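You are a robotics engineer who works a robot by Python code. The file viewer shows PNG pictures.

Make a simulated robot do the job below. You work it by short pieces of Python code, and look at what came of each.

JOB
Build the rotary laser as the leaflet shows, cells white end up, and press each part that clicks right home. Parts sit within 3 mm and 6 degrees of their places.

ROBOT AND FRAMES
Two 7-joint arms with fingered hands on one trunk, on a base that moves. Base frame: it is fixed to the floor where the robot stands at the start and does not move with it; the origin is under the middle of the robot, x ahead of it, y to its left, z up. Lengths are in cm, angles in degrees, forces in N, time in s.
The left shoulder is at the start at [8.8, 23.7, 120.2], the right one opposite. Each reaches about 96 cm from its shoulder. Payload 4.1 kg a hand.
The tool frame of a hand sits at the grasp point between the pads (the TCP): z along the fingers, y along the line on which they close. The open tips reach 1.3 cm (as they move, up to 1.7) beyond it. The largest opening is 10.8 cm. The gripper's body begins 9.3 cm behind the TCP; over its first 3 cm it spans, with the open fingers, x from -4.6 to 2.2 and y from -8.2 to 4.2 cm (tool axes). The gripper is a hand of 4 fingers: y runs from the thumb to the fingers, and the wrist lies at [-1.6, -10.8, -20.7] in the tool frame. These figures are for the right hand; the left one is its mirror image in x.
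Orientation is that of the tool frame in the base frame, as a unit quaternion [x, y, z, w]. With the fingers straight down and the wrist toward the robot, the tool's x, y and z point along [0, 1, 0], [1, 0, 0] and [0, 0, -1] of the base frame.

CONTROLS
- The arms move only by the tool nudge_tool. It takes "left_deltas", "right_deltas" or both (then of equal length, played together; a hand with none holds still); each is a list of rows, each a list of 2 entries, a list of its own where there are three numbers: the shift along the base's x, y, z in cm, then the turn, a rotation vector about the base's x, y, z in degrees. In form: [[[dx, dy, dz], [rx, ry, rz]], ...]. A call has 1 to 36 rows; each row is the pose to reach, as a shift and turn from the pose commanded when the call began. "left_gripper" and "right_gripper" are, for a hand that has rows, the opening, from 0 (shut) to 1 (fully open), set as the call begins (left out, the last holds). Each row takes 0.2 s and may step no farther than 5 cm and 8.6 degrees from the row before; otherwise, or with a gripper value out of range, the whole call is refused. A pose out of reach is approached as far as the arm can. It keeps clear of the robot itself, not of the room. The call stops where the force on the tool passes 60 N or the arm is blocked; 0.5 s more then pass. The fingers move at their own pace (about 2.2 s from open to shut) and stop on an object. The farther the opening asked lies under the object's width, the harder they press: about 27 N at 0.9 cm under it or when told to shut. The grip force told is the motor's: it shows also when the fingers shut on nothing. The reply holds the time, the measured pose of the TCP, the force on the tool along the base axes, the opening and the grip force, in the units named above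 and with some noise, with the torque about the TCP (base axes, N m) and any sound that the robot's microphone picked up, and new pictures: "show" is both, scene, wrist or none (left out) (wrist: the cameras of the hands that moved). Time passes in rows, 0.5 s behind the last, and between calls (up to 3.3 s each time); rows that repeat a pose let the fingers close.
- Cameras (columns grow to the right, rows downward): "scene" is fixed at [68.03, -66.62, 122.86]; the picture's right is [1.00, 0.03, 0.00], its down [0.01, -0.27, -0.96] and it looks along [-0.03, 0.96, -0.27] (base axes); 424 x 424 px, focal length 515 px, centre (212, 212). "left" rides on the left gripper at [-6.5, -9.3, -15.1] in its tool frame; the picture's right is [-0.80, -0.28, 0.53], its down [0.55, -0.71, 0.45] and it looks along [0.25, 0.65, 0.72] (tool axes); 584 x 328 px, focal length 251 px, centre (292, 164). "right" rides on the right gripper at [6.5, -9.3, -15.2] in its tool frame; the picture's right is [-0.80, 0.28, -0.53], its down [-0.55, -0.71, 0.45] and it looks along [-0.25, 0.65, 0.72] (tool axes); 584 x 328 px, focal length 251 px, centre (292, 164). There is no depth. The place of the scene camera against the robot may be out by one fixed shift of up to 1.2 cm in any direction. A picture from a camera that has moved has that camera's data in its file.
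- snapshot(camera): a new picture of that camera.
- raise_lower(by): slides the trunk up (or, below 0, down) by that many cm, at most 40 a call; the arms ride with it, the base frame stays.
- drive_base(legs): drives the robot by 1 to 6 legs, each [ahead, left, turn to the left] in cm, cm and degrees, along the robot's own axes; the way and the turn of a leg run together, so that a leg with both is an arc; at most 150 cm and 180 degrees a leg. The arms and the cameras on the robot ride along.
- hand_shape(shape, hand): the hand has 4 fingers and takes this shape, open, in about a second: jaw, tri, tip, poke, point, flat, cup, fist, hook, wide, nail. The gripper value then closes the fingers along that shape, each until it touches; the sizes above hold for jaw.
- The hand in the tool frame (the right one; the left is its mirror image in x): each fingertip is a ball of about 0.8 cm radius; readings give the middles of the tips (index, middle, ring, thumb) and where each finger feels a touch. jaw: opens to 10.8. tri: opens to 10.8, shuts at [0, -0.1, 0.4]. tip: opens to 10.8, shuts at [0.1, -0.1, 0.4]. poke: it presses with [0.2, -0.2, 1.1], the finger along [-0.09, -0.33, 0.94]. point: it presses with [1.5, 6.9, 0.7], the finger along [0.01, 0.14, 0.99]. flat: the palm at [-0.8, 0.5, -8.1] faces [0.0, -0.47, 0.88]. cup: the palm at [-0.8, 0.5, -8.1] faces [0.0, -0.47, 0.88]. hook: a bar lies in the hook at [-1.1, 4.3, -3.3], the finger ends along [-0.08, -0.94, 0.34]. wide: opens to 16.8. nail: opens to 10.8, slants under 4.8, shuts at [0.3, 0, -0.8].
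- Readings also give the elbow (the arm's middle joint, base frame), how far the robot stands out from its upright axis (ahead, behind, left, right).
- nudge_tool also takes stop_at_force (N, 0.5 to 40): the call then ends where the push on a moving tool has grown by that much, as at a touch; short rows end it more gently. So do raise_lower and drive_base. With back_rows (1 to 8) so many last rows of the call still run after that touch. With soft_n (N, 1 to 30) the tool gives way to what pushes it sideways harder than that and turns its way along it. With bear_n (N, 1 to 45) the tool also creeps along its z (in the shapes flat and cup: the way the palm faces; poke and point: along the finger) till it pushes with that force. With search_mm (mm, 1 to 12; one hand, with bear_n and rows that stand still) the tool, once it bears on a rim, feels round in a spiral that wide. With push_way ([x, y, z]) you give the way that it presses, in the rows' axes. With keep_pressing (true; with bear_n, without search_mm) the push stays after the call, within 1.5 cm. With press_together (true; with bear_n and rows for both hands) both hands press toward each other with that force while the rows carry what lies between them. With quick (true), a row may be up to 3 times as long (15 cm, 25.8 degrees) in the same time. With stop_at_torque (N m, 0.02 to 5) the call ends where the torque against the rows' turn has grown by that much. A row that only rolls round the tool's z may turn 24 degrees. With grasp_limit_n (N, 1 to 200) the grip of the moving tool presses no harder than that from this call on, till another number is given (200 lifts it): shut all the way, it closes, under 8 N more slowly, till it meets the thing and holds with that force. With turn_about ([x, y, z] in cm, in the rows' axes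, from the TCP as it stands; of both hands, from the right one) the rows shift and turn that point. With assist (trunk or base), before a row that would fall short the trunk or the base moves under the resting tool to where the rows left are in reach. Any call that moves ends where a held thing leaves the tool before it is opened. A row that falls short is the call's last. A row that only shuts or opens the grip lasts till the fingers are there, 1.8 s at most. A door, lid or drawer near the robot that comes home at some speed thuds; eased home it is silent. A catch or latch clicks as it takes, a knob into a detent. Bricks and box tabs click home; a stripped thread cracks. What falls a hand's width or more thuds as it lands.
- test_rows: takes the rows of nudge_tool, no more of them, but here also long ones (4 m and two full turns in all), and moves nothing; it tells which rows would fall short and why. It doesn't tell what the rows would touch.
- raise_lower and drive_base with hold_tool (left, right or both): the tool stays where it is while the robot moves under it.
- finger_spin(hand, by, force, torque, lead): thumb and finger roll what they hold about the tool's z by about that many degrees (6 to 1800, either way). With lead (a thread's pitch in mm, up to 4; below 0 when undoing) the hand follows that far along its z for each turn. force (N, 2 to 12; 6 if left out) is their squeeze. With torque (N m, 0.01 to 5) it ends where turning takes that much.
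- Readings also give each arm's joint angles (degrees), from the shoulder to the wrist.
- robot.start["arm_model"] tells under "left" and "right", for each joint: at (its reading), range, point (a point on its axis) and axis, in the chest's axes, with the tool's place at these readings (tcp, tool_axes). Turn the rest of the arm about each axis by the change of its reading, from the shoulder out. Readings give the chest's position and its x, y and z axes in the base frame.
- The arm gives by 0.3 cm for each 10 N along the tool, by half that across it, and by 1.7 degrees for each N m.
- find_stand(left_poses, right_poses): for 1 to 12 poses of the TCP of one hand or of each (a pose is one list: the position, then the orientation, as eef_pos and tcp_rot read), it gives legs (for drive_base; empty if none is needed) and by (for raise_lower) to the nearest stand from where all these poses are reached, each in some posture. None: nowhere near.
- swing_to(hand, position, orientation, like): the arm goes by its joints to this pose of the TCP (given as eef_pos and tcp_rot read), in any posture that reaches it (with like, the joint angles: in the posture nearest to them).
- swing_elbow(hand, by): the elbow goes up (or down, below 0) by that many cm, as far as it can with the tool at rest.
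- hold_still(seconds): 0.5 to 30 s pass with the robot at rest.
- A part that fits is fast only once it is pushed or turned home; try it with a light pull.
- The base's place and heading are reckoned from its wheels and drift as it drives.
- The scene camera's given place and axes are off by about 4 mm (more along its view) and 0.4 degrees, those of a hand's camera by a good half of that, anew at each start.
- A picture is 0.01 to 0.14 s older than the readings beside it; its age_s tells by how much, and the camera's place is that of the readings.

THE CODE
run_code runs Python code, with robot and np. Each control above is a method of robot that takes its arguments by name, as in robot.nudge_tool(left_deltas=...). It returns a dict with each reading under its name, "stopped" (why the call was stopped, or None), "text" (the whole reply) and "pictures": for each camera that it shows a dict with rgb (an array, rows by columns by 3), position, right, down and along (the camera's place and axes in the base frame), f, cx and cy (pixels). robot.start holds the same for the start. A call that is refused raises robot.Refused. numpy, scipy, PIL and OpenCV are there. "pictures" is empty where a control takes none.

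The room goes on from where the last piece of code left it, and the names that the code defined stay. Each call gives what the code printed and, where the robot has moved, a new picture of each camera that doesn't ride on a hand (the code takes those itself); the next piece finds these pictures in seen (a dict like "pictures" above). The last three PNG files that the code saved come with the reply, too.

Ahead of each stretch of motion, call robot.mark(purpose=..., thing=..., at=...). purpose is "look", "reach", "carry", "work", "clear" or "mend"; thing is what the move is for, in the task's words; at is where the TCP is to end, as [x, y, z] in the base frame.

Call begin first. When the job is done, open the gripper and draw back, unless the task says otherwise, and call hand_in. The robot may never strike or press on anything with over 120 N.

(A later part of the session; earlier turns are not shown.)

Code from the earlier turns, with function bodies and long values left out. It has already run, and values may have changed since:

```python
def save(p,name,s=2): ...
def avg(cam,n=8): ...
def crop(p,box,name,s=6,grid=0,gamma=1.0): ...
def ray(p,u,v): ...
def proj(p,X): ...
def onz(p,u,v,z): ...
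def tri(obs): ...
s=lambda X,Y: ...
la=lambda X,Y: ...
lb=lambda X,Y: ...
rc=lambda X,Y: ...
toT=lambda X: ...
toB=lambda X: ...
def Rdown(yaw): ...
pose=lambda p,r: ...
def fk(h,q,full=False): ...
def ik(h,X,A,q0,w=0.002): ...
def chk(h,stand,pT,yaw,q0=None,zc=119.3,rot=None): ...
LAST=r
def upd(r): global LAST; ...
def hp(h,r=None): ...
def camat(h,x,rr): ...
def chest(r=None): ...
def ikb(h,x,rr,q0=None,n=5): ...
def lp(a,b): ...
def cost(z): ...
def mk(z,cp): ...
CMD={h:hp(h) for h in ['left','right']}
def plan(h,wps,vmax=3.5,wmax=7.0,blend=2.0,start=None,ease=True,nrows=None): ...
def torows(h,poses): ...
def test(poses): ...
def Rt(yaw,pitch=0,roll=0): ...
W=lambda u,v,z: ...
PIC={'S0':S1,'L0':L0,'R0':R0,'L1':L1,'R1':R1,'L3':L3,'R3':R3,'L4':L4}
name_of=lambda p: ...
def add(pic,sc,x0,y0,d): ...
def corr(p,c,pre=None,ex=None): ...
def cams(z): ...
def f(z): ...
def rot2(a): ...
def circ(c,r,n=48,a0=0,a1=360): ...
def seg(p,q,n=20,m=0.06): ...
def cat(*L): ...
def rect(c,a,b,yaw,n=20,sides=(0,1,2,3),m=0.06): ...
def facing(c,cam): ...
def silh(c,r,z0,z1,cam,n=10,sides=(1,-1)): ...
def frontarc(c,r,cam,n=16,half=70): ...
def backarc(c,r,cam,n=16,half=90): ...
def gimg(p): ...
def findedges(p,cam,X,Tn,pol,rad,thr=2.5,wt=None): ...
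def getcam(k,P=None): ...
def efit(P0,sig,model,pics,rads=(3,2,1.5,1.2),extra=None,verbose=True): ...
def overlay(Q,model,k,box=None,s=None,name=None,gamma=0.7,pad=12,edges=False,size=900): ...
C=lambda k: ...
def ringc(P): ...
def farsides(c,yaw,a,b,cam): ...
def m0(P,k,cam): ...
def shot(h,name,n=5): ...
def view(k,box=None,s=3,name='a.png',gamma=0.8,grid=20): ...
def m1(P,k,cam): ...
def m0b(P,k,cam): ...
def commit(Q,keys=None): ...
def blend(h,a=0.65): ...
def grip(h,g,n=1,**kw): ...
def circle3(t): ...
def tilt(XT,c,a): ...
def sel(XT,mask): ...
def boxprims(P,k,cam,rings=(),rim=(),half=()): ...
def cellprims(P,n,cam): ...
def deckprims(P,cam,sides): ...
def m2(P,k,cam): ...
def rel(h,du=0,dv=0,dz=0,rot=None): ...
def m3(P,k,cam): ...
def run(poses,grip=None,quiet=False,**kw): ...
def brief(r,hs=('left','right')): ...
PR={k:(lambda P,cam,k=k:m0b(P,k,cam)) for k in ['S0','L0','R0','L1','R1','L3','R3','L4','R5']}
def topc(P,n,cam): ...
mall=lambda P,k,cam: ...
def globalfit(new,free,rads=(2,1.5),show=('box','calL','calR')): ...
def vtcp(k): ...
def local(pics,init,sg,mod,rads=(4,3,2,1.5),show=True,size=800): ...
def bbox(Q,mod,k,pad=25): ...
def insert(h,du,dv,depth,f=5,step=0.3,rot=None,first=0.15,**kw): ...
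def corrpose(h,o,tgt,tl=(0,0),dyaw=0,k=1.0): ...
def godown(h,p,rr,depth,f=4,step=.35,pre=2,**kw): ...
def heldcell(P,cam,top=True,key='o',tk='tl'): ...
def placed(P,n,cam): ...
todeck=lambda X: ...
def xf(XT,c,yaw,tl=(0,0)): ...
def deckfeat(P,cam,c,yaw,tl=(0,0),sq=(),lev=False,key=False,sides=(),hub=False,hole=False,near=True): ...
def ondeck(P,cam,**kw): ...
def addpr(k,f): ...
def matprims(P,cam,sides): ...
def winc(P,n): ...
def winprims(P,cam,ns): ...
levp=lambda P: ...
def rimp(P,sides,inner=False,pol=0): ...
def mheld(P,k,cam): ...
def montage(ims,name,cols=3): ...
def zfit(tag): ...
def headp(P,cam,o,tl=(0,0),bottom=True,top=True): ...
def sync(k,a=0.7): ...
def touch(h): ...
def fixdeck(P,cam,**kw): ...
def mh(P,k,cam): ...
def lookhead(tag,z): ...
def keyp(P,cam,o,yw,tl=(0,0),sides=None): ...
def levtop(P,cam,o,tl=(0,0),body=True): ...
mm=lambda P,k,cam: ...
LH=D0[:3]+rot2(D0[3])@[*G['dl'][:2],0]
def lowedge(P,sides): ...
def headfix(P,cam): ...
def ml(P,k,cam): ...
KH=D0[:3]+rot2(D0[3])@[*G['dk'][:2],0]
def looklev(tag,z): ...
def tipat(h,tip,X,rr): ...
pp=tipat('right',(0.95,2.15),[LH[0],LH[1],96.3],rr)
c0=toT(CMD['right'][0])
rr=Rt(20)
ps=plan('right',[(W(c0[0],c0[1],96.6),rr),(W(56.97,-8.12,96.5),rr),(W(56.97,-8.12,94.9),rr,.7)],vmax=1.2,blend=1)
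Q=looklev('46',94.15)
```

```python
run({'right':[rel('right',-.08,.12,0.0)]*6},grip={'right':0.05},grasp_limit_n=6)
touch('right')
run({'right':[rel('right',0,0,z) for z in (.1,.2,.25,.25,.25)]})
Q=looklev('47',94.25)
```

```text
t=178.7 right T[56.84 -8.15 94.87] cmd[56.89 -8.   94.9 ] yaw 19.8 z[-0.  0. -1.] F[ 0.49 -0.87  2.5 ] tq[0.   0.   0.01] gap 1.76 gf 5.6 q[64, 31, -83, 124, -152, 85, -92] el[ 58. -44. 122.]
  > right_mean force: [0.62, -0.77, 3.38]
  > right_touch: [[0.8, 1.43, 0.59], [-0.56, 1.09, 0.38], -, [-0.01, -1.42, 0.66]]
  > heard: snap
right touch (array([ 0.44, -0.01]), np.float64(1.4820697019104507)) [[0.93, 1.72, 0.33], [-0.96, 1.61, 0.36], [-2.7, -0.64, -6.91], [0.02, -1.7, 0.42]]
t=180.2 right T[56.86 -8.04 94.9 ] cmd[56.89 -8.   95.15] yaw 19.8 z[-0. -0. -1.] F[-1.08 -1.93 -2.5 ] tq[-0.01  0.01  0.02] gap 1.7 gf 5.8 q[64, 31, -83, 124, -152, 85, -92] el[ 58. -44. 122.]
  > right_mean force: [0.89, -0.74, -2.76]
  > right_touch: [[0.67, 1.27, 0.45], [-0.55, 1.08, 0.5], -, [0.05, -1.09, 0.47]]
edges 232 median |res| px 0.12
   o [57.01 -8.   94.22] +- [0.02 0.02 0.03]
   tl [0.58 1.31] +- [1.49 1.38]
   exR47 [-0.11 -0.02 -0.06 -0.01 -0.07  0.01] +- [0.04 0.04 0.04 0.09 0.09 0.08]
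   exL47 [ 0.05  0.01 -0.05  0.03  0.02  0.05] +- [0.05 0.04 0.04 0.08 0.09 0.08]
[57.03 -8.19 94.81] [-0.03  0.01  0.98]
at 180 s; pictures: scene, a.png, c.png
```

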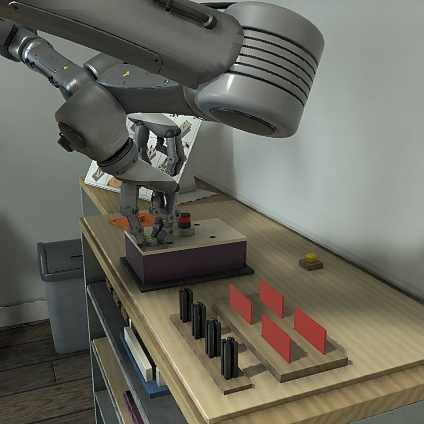

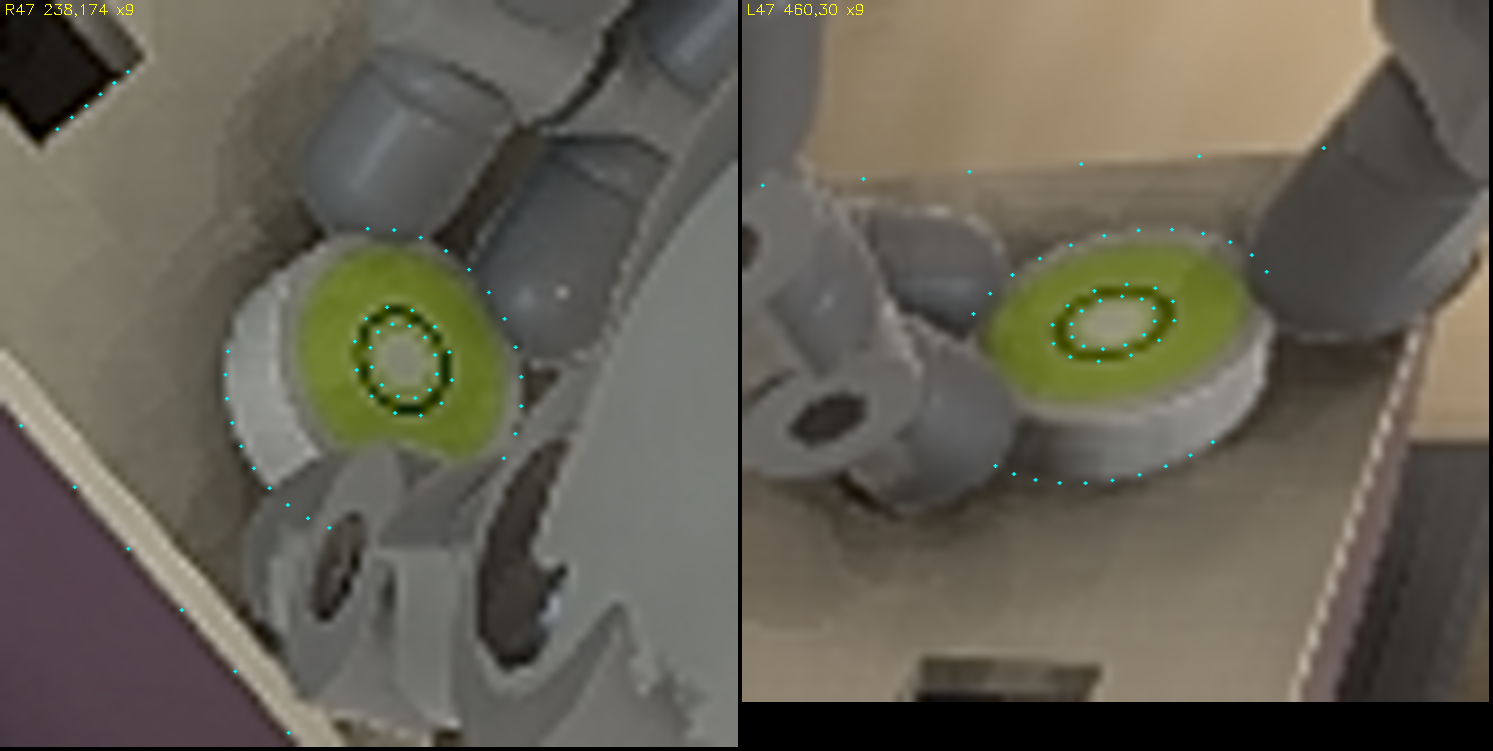

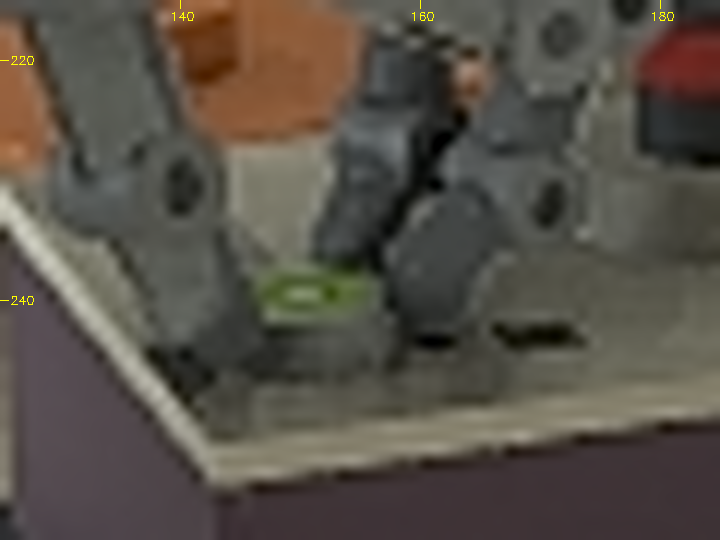

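```python
robot.mark(purpose="clear",thing="the bubble level",at=W(62,-21,101).tolist())
run({'right':[rel('right',0,0,-.1)]*3},grip={'right':0.27})
sync('L47')
robot.mark(purpose="carry",thing="the keypad",at=W(KH[0],KH[1],94.7).tolist())
c0=toT(CMD['right'][0])
pr=plan('right',[(W(c0[0],c0[1],98.5),Rt(20),2),(W(62,-21,101),Rt(28))],vmax=4,blend=2)
pl=[CMD['left']]*3+plan('left',[(W(KH[0],KH[1]+.3,99),Rt(0)),(W(KH[0],KH[1],95.45),Rt(0),1.2)],vmax=3.5,blend=2.2)
test({'left':pl,'right':pr})
run({'left':pl,'right':pr})
shot('left','L48');shot('right','R48');PIC['S48']=avg('scene',8)
view('L48');view('R48',name='b.png');view('S48',box=(115,205,195,265),s=10,name='c.png')
```

```text
t=181.3 right T[56.87 -8.17 94.83] cmd[56.89 -8.   95.05] yaw 19.8 z[-0.  0. -1.] F[-1.83 -0.17  0.4 ] tq[-0.   -0.01  0.03] gap 2.7 gf 0.1 q[64, 31, -83, 124, -152, 85, -92] el[ 58. -44. 122.]
  > right_mean force: [0.19, -0.34, -0.12]
  > right_touch: [[1.44, 2.29, 1.32], -, -, -]
sync left [-0.13  0.25  0.18] [-0.06  0.12  0.21]
14 rows: every row is in reach
left fingertips at the last pose, as now bent (base frame): [[55.1, 20.7, 95.0], [54.2, 22.3, 95.0], [51.5, 23.2, 102.5], [51.4, 20.2, 95.1]]
right fingertips at the last pose, as now bent (base frame): [[65.9, 8.2, 100.5], [67.3, 7.1, 100.5], [67.0, 3.8, 107.6], [63.9, 4.0, 100.6]]
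t=185.4 left T[56.86 -2.5  95.27] cmd[57.03 -2.59 95.45] yaw 0.1 z[-0.01  0.   -1.  ] F[-0.69  0.42  0.1 ] tq[ 0.02 -0.04  0.  ] gap 2.02 gf 16.9 q[36, 38, -82, 138, 2, -104, 95] el[ 45.  32. 110.]
t=185.4 right T[ 61.94 -21.08 100.95] cmd[ 62. -21. 101.] yaw 27.9 z[-0. -0. -1.] F[-0.1  -0.72  0.3 ] tq[ 0.03  0.02 -0.03] gap 2.84 gf 0.1 q[70, 59, -82, 129, -139, 61, -110] el[ 52. -59. 133.]
  > left_touch: [[-1.08, 1.17, 0.41], [0.91, 1.06, 0.38], -, [0.1, -1.24, 0.37]]
at 185 s; pictures: scene, a.png, b.png, c.png
```

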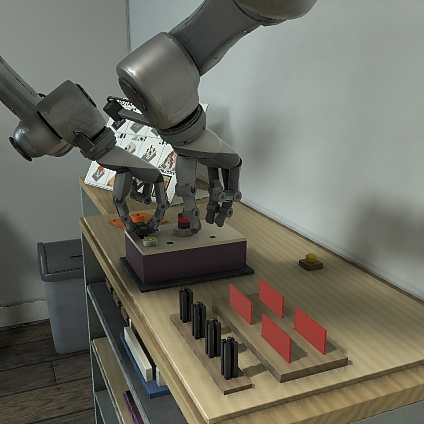

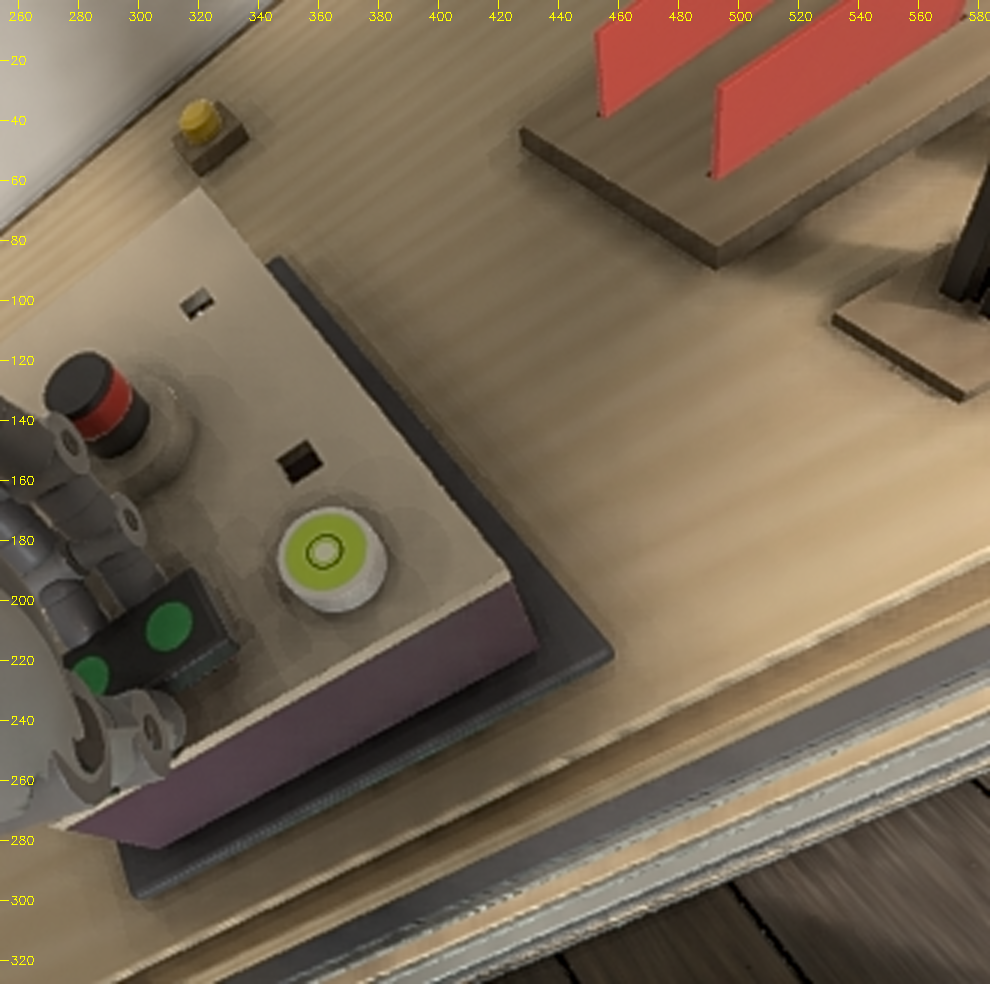

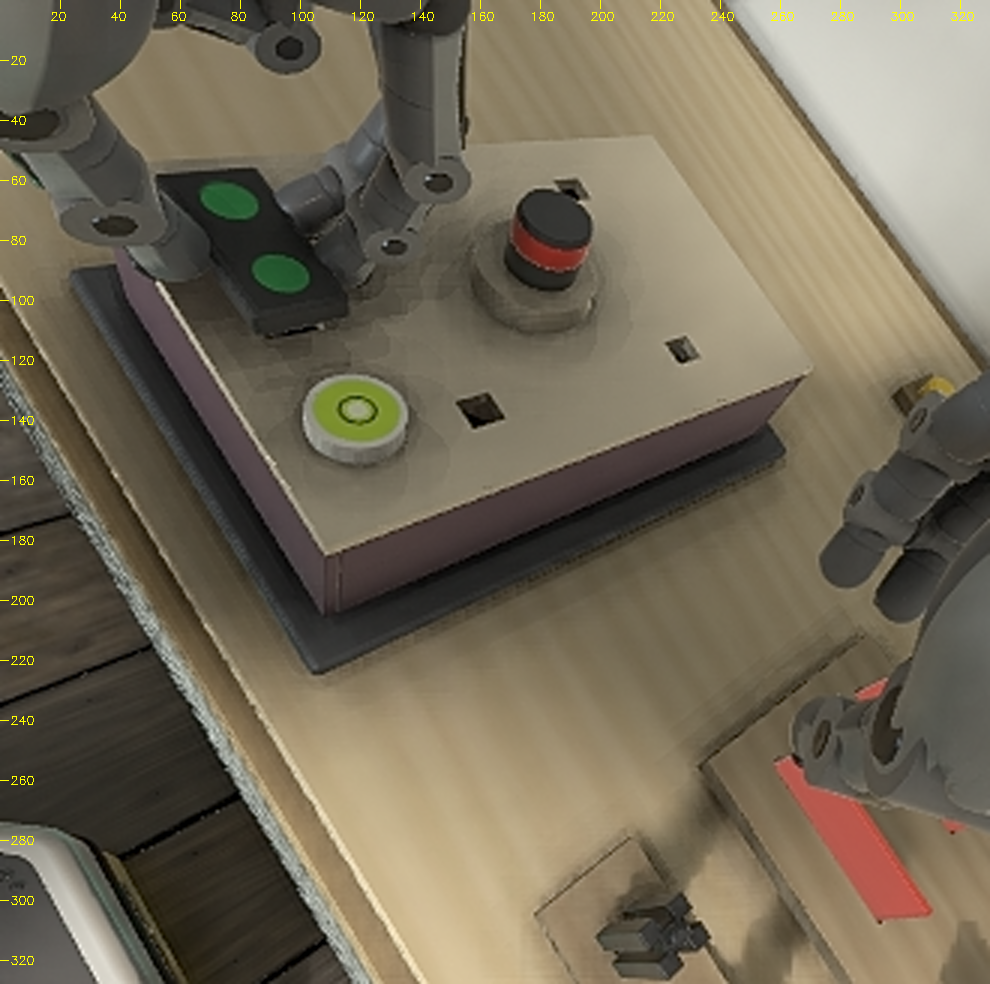

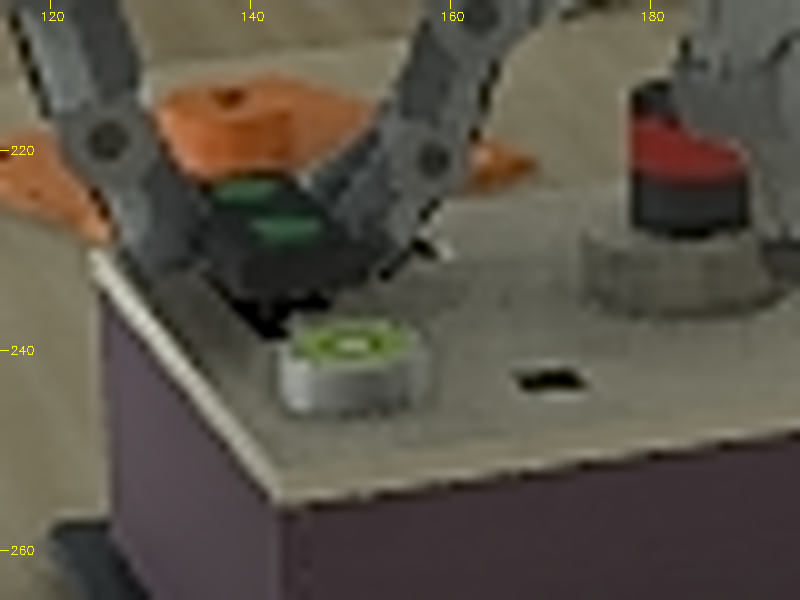

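```python
def levfix(P,cam): return levtop(P,cam,[57.02,-8.0,94.22])
PR['R48']=lambda P,cam:fixdeck(P,cam,sq=('NR','FR'),sides=(0,))+lowedge(P,(2,3))+levfix(P,cam)
PR['L48']=lambda P,cam:fixdeck(P,cam,sq=('NR','FR'),sides=(3,))+lowedge(P,(2,))+levfix(P,cam)
def mk_(P,k,cam):
    L=keyp(P,cam,P['o'],P['yw'],P['tl'],sides=(0,1,2,3))
    if k[0]=='L': L=L[1:2]+[L[2],L[4],L[5]]
    return L
Q=local(['R48','L48'],dict(o=[56.9,-2.5,95.05],yw=0.,tl=[0,0],kd=[2.3,5,.85,1.28,.62]),dict(o=.5,yw=2,tl=3,kd=[.1,.1,.1,.03,.03]),mk_,rads=(3,2,1.5))
print(toT(vtcp('L48')[0]),Q['o']-KH)
```

```text
edges 264 median |res| px 0.12
   o [56.98 -2.58 94.97] +- [0.03 0.05 0.06]
   yw 2.08 +- 0.59
   tl [1.74 0.96] +- [1.57 0.9 ]
   kd [2.24 4.91 0.83 1.3  0.63] +- [0.04 0.07 0.06 0.02 0.01]
   exR48 [-0.    0.02 -0.1  -0.05  0.03  0.04] +- [0.05 0.04 0.03 0.08 0.09 0.09]
   exL48 [ 0.02 -0.2  -0.04  0.07  0.02 -0.01] +- [0.04 0.04 0.04 0.09 0.1  0.09]
[57.02 -2.6  95.37] [-0.04  0.01  1.73]
at 185 s; pictures: a.png
```

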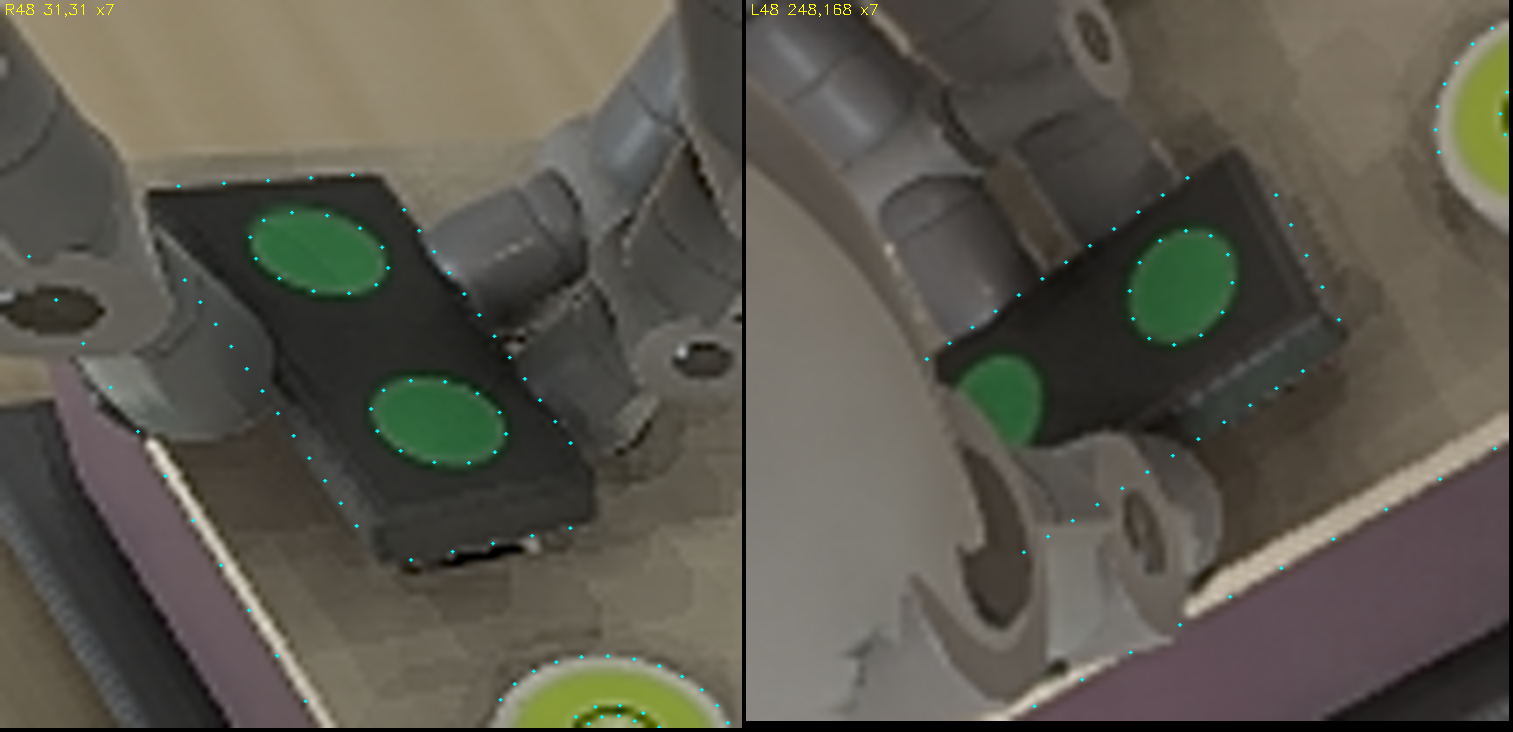

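```python
commit(Q,['kd'])
sync('L48',1.0)
robot.mark(purpose="work",thing="the keypad",at=W(KH[0],KH[1],94.75).tolist())
p,rr=corrpose('left',Q['o'],[KH[0]+.01,KH[1],94.9],Q['tl'],dyaw=-Q['yw'],k=.4)
godown('left',p,rr,1.1,f=7,step=.2)
def lookkey(tag,z):
    shot('left','L'+tag);shot('right','R'+tag);PR['L'+tag]=PR['L48'];PR['R'+tag]=PR['R48']
    Q=local(['R'+tag,'L'+tag],dict(o=[KH[0],KH[1],z],yw=0.,tl=[0,0]),dict(o=.5,yw=2,tl=3),mk_,rads=(3,2,1.5));print(toT(vtcp('L'+tag)[0]),Q['o']-KH);return Q
Q=lookkey('49',hp('left')[0][2]-.35)
```

```text
sync left [-0.01 -0.01 -0.08] [ 0.08  0.13 -0.02]
t=187.4 left T[56.97 -2.6  94.89] cmd[56.97 -2.6  94.89] yaw -2.0 z[ 0.01  0.01 -1.  ] F[ 0.05 -0.13  2.  ] tq[-0.02 -0.02  0.  ] gap 2.09 gf 16.3 q[36, 38, -83, 137, 1, -102, 93] el[ 45.  33. 110.]
  > left_touch: [[-1.1, 1.24, 0.44], [0.89, 1.05, 0.37], -, [0.1, -1.23, 0.26]]
  > stopped in row 8 (left hand): the force on the tool changed by as much as was asked; the commanded pose now lies on the row's line, as far along as the tool got
edges 269 median |res| px 0.12
   o [57.06 -2.72 94.55] +- [0.02 0.03 0.05]
   yw 0.48 +- 0.5
   tl [0.89 2.89] +- [1.18 0.6 ]
   exR49 [-0.    0.02 -0.1  -0.05  0.02  0.05] +- [0.05 0.04 0.03 0.08 0.09 0.09]
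   exL49 [ 0.06 -0.1   0.03  0.01  0.01 -0.01] +- [0.04 0.04 0.04 0.09 0.1  0.09]
[57.09 -2.74 94.92] [ 0.03 -0.13  1.31]
at 187 s; pictures: scene, a.png
```

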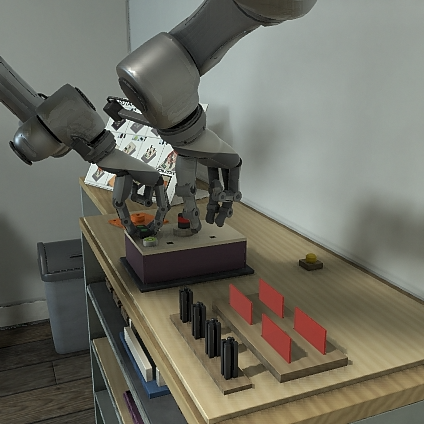

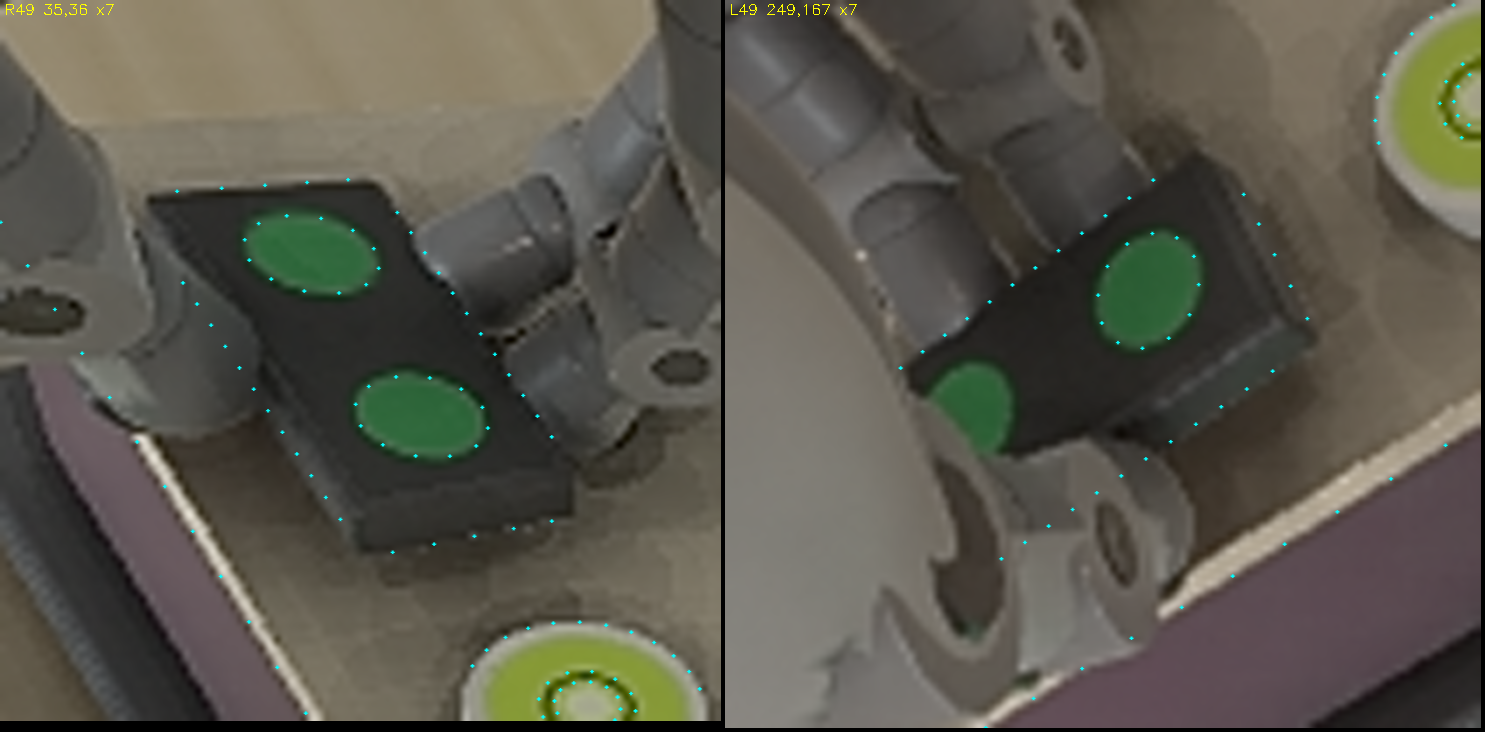

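```python
insert('left',-.03,.13,0.7,f=7,step=.18,first=-0.08,rot=(0,0,-.4))
Q=lookkey('50',hp('left')[0][2]-.35)
```

```text
t=189.1 left T[57.04 -2.42 94.89] cmd[57.04 -2.42 94.89] yaw -2.5 z[ 0.01  0.01 -1.  ] F[ 0.73 -0.33  0.1 ] tq[-0.03  0.01 -0.01] gap 2.04 gf 15.9 q[36, 39, -83, 137, 1, -101, 93] el[ 45.  33. 110.]
  > left_touch: [[-1.2, 1.16, 0.43], [0.92, 1.02, 0.43], -, [0.13, -1.28, 0.23]]
  > stopped in row 6 (left hand): the force on the tool changed by as much as was asked; the commanded pose now lies on the row's line, as far along as the tool got
edges 267 median |res| px 0.12
   o [57.05 -2.56 94.55] +- [0.02 0.03 0.05]
   yw -0.2 +- 0.5
   tl [1.7  3.45] +- [1.15 0.59]
   exR50 [-0.    0.02 -0.09 -0.05  0.02  0.05] +- [0.05 0.04 0.03 0.08 0.09 0.09]
   exL50 [ 0.03 -0.02 -0.03  0.02  0.02  0.03] +- [0.04 0.03 0.04 0.09 0.1  0.09]
[57.07 -2.57 94.92] [0.02 0.03 1.31]
at 189 s; pictures: scene, a.png
```

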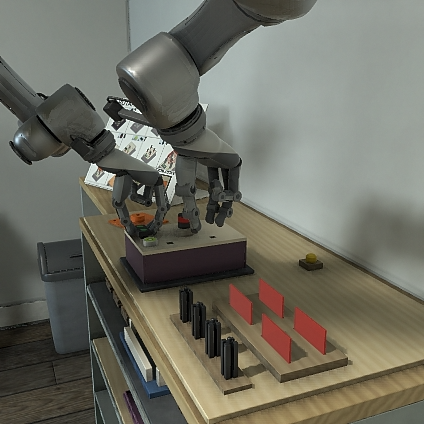

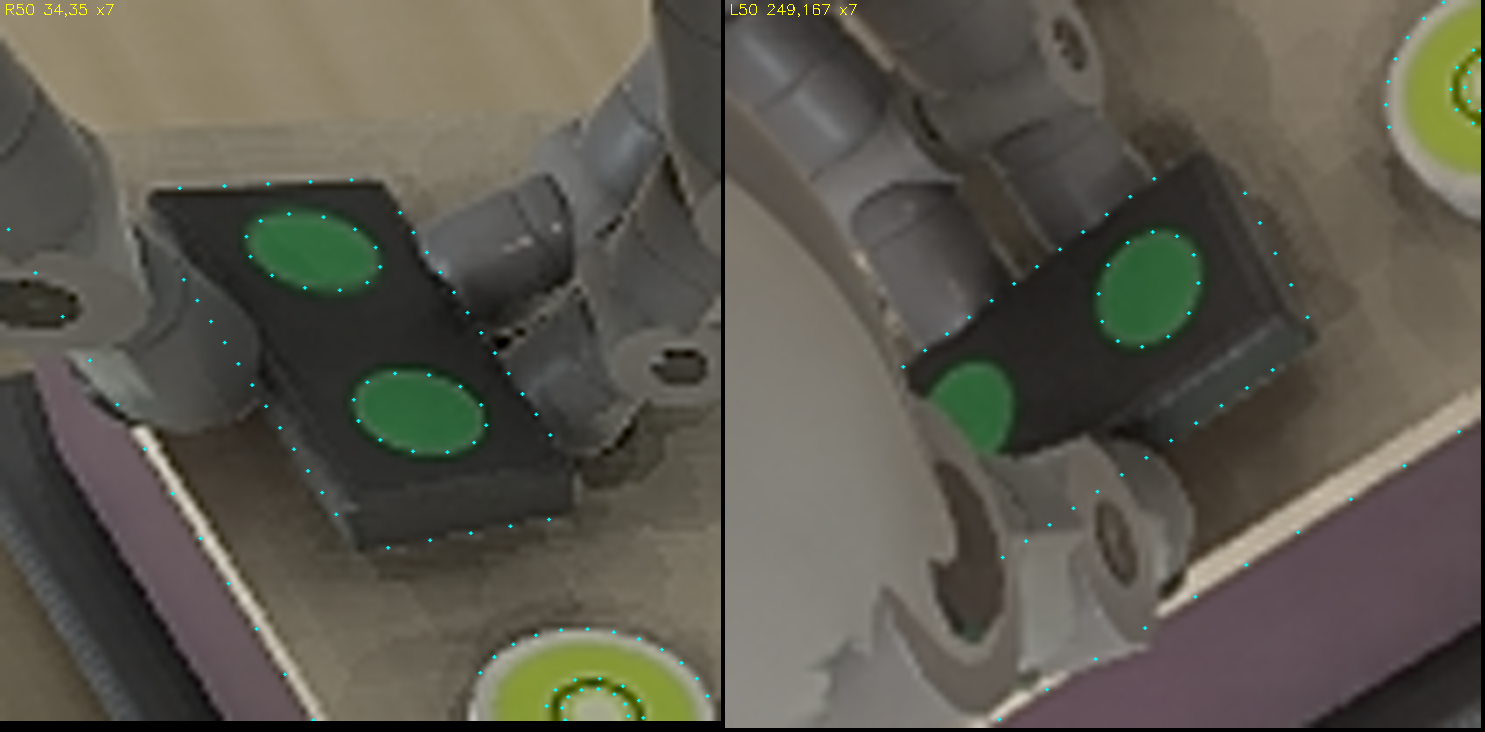

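```python
run({'left':[rel('left',0,.07,0.0)]*2})
grip('left',0.28,n=2)
Q=lookkey('51',94.3)
```

```text
t=190.0 left T[57.04 -2.39 94.84] cmd[57.04 -2.35 94.89] yaw -2.4 z[ 0.01  0.01 -1.  ] F[0.33 0.73 2.5 ] tq[-0.04 -0.02  0.05] gap 2.09 gf 16.3 q[36, 39, -83, 137, 1, -101, 93] el[ 45.  33. 110.]
  > left_touch: [[-1.07, 1.08, 0.44], [0.79, 1.06, 0.43], -, [0.08, -1.33, 0.3]]
t=191.5 left T[56.94 -2.36 94.83] cmd[57.04 -2.35 94.89] yaw -2.6 z[ 0.01  0.01 -1.  ] F[-0.57  0.69  1.1 ] tq[ 0.01  0.01 -0.01] gap 3.03 gf 0.1 q[36, 39, -83, 137, 1, -101, 93] el[ 45.  33. 110.]
  > left_mean force: [0.27, 0.03, 1.3]
  > left_touch: [[-1.24, 2.38, 1.28], -, -, -]
edges 236 median |res| px 0.12
   o [56.97 -2.69 94.45] +- [0.03 0.04 0.06]
   yw -0.67 +- 0.66
   tl [1.79 0.75] +- [2.18 1.11]
   exR51 [ 0.    0.01 -0.09 -0.05  0.02  0.05] +- [0.05 0.04 0.03 0.09 0.09 0.09]
   exL51 [ 0.06  0.01 -0.03 -0.03  0.02 -0.02] +- [0.04 0.04 0.04 0.09 0.1  0.09]
[57.04 -2.53 94.84] [-0.06 -0.1   1.21]
at 192 s; pictures: scene, a.png
```

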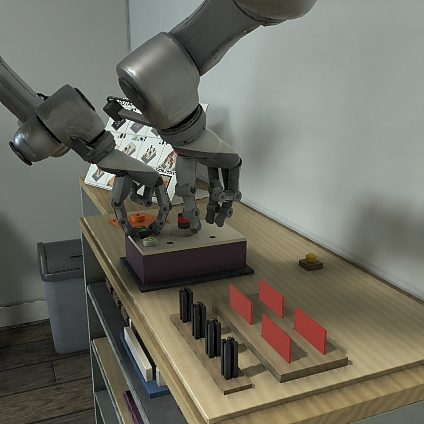

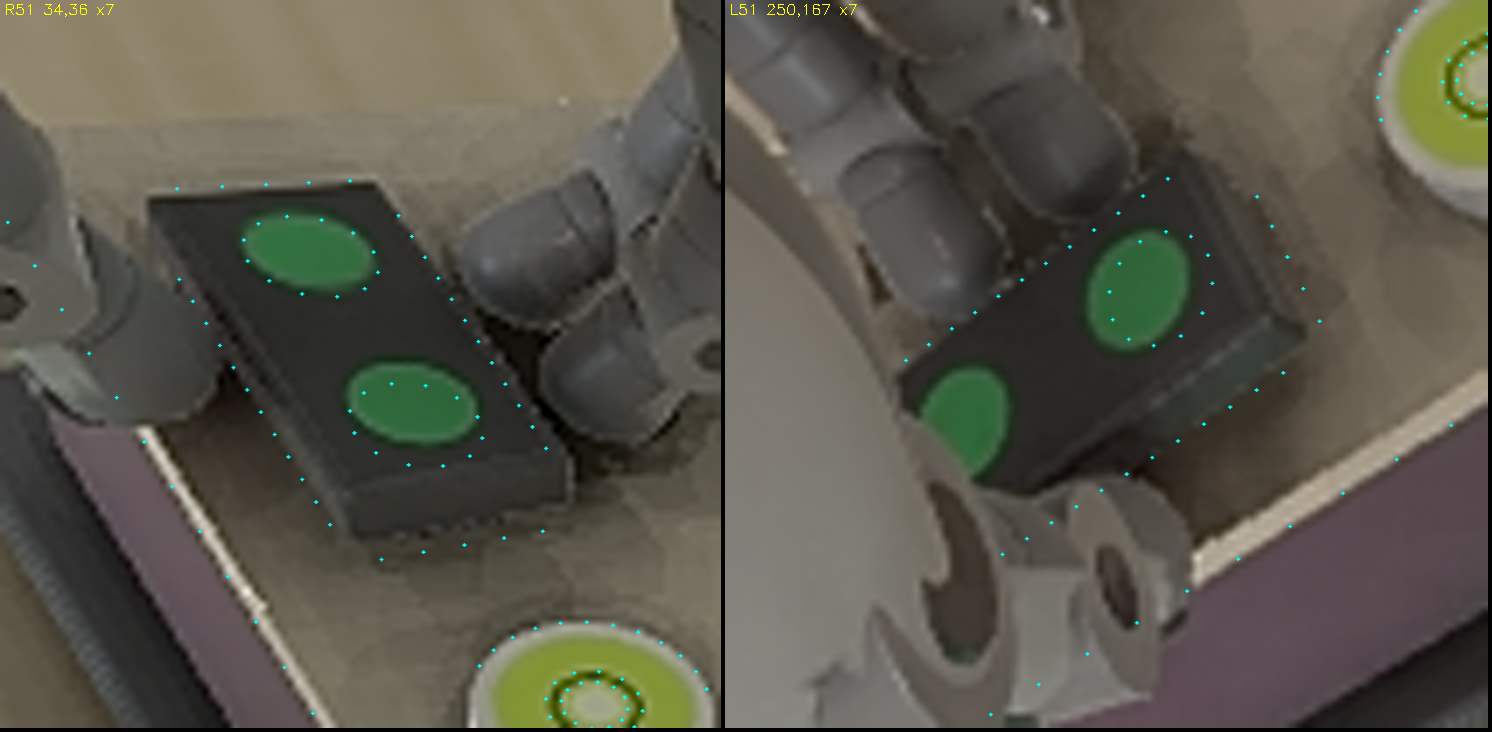

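```python
def mk2(P,k,cam): return keyp(P,cam,P['o'],P['yw'],P['tl'],sides=(0,1,2,3) if k[0]=='R' else (0,2,3))
Q=local(['R51','L51'],dict(o=[KH[0],KH[1]+.15,94.45],yw=0.,tl=[0,7]),dict(o=.5,yw=2,tl=6),mk2,rads=(4,3,2,1.5));print(Q['o']-KH)
PIC['S51']=avg('scene',8);_=view('S51',box=(120,212,175,255),s=16,name='c.png')
```

```text
edges 272 median |res| px 0.12
   o [57.03 -2.49 94.43] +- [0.03 0.03 0.05]
   yw -0.45 +- 0.5
   tl [0.6  6.62] +- [1.23 0.56]
   exR51 [-0.    0.01 -0.09 -0.05  0.02  0.04] +- [0.05 0.04 0.03 0.08 0.09 0.09]
   exL51 [ 0.06  0.01 -0.04 -0.03  0.02 -0.01] +- [0.04 0.03 0.04 0.09 0.1  0.09]
[-0.    0.1   1.19]
at 192 s; pictures: a.png, c.png
```

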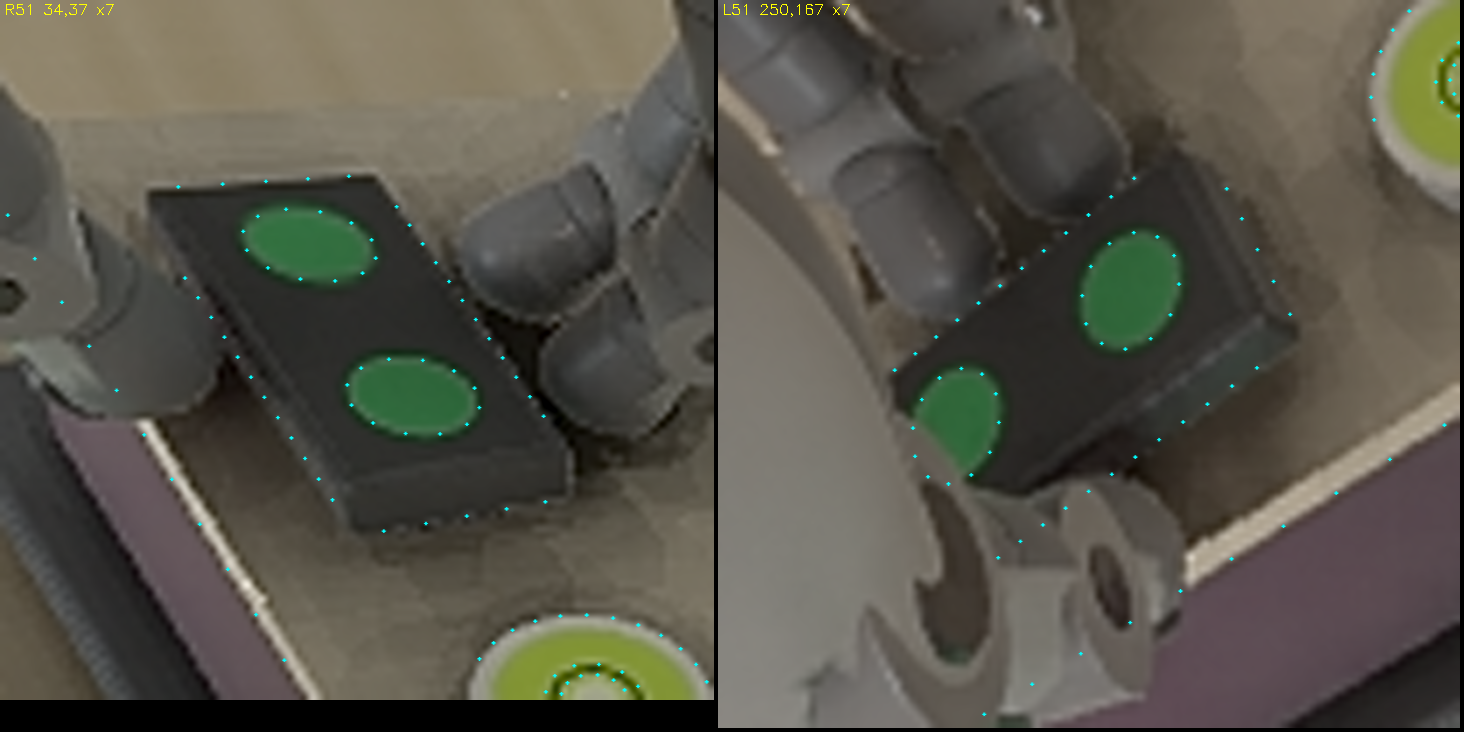

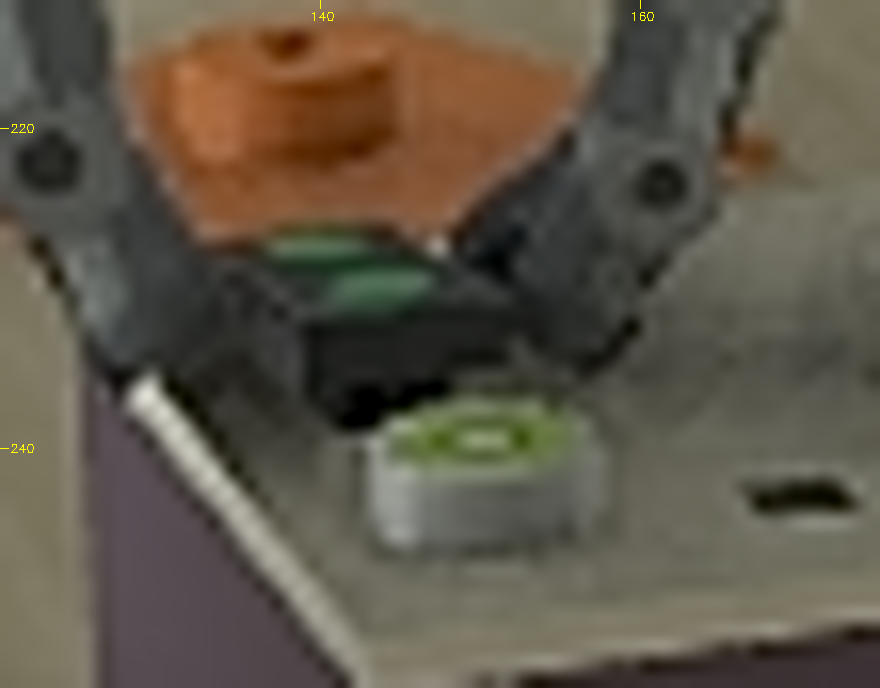

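```python
robot.mark(purpose="mend",thing="the keypad",at=W(KH[0],KH[1],94.9).tolist())
run({'left':[rel('left',0,0,0.05)]*6},grip={'left':0.05},grasp_limit_n=5)
touch('left')
run({'left':[rel('left',0,0,.06,rot=(2,0,0)),rel('left',0,0.01,.1,rot=(4.2,0,0)),rel('left',0,0.02,.0,rot=(4.2,0,0))]})
shot('left','L52');shot('right','R52');PR['L52']=PR['L48'];PR['R52']=PR['R48']
Q=local(['R52','L52'],dict(o=[KH[0],KH[1]+.08,94.45],yw=0.,tl=[0,2.5]),dict(o=.5,yw=2,tl=6),mk_,rads=(4,3,2,1.5));print(Q['o']-KH,toT(vtcp('L52')[0]))
```

```text
t=193.4 left T[57.03 -2.45 94.92] cmd[57.04 -2.35 94.94] yaw -2.6 z[ 0.01  0.01 -1.  ] F[0.96 0.45 1.7 ] tq[ 0.02  0.01 -0.02] gap 1.97 gf 5.0 q[36, 39, -83, 137, 1, -101, 93] el[ 45.  33. 110.]
  > left_mean force: [0.55, 0.3, 1.34]
  > left_touch: [[-1.01, 1.24, 0.36], [0.98, 1.07, 0.62], -, [0.16, -1.31, 0.37]]
left touch (array([-0.1 ,  0.11]), np.float64(1.4465549823920565)) [[-0.98, 1.71, 0.39], [0.83, 1.56, 0.51], [2.73, -0.6, -6.78], [0.16, -1.86, 0.32]]
t=194.5 left T[57.05 -2.29 95.  ] cmd[57.04 -2.33 94.94] yaw -2.5 z[ 0.02  0.08 -1.  ] F[-0.09 -0.94 -0.3 ] tq[-0.    0.04 -0.02] gap 1.84 gf 5.5 q[38, 36, -84, 137, 2, -106, 91] el[ 46.  31. 110.]
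  > left_touch: [[-0.93, 1.27, 0.44], [0.92, 1.07, 0.5], -, [0.06, -1.32, 0.42]]
edges 265 median |res| px 0.12
   o [56.99 -2.42 94.46] +- [0.03 0.03 0.05]
   yw 0.07 +- 0.53
   tl [0.   5.36] +- [1.27 0.59]
   exR52 [-0.    0.02 -0.1  -0.05  0.01  0.05] +- [0.05 0.04 0.03 0.09 0.09 0.09]
   exL52 [ 0.18 -0.15 -0.01  0.04  0.09 -0.  ] +- [0.04 0.03 0.04 0.09 0.1  0.09]
[-0.03  0.17  1.22] [57.05 -2.51 94.96]
at 195 s; pictures: scene, a.png
```

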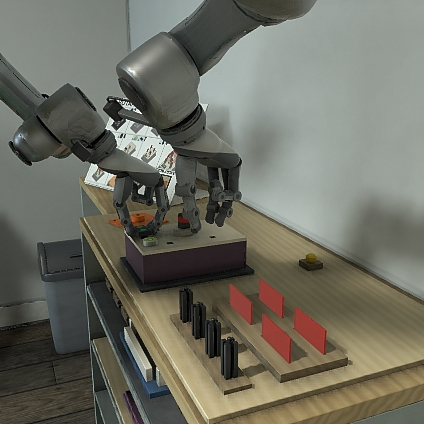

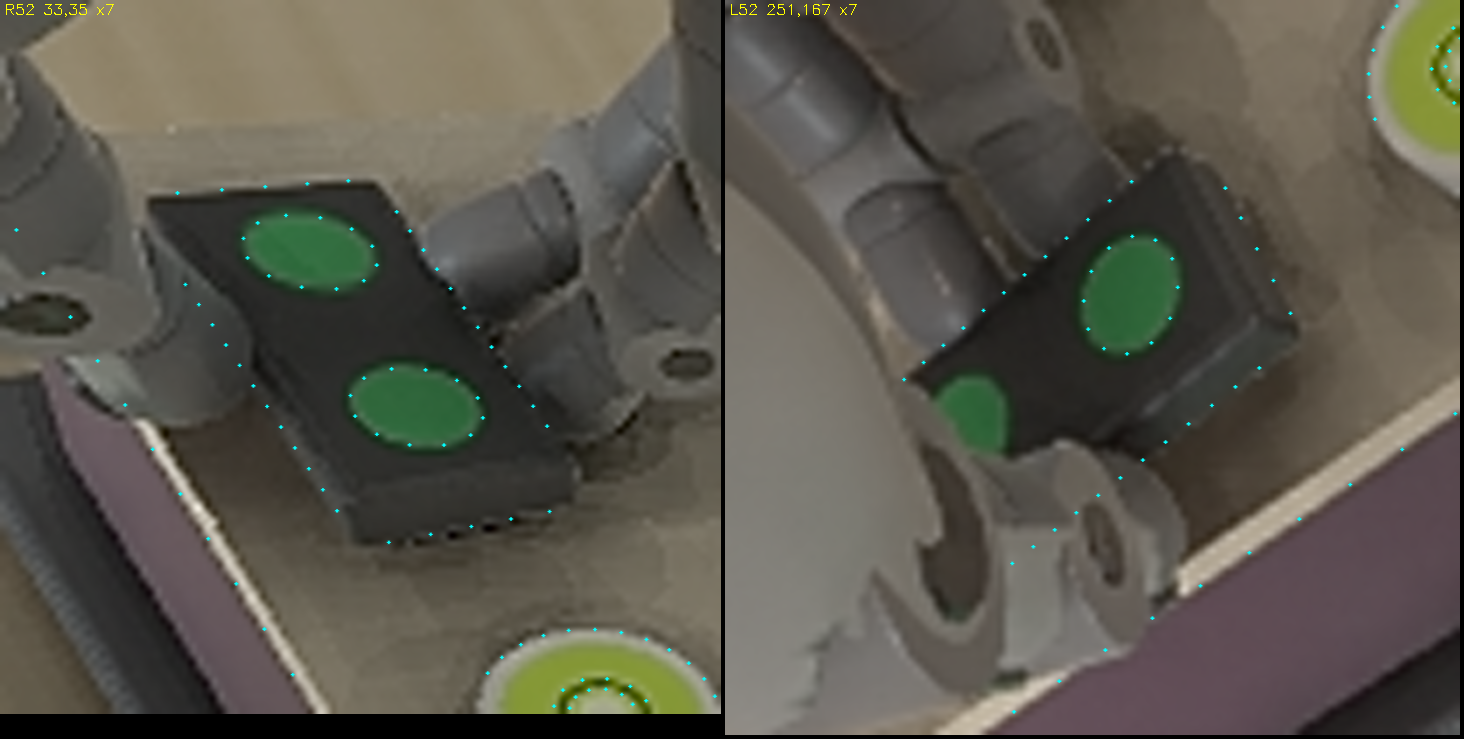

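```python
run({'left':[rel('left',.05,0.02,-.02),rel('left',.1,0.03,-.05)]})
def lookkey(tag,z,tv,m=mk_):
    shot('left','L'+tag);shot('right','R'+tag);PR['L'+tag]=PR['L48'];PR['R'+tag]=PR['R48'];best=None
    for z_,t_ in [(z,tv),(94.3,0)]:
        Q=local(['R'+tag,'L'+tag],dict(o=[KH[0],KH[1]+t_*.025,z_],yw=0.,tl=[0,t_]),dict(o=.5,yw=2,tl=6),m,rads=(4,3,2,1.5),show=False)
    montage([crop(PIC['R'+tag],(35,40,135,130),'a.png',8),crop(PIC['L'+tag],(255,175,355,265),'a.png',8)],'a.png');return Q
Q=lookkey('53',94.45,5)
```

```text
t=195.4 left T[57.06 -2.3  95.02] cmd[57.14 -2.3  94.89] yaw -2.6 z[ 0.02  0.08 -1.  ] F[-0.42  0.29  1.9 ] tq[-0.02 -0.01  0.02] gap 1.75 gf 4.9 q[38, 37, -84, 137, 2, -106, 91] el[ 46.  31. 110.]
  > left_touch: [[-1.11, 1.51, 0.9], [0.85, 1.16, 0.5], -, [0.03, -1.33, 0.42]]
edges 268 median |res| px 0.12
   o [57.01 -2.43 94.45] +- [0.03 0.03 0.05]
   yw -0.06 +- 0.52
   tl [0.08 4.67] +- [1.21 0.56]
   exR53 [ 0.    0.01 -0.1  -0.05  0.02  0.05] +- [0.05 0.04 0.03 0.08 0.09 0.09]
   exL53 [ 0.19 -0.15 -0.01  0.05  0.1   0.01] +- [0.04 0.03 0.04 0.09 0.1  0.09]
edges 267 median |res| px 0.12
   o [57.02 -2.43 94.45] +- [0.03 0.03 0.05]
   yw 0.04 +- 0.52
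   tl [0.18 4.49] +- [1.2  0.56]
   exR53 [ 0.    0.01 -0.1  -0.05  0.02  0.05] +- [0.05 0.04 0.03 0.08 0.09 0.09]
   exL53 [ 0.19 -0.15 -0.01  0.05  0.1   0.01] +- [0.04 0.03 0.04 0.09 0.1  0.09]
at 195 s; pictures: scene, a.png
```

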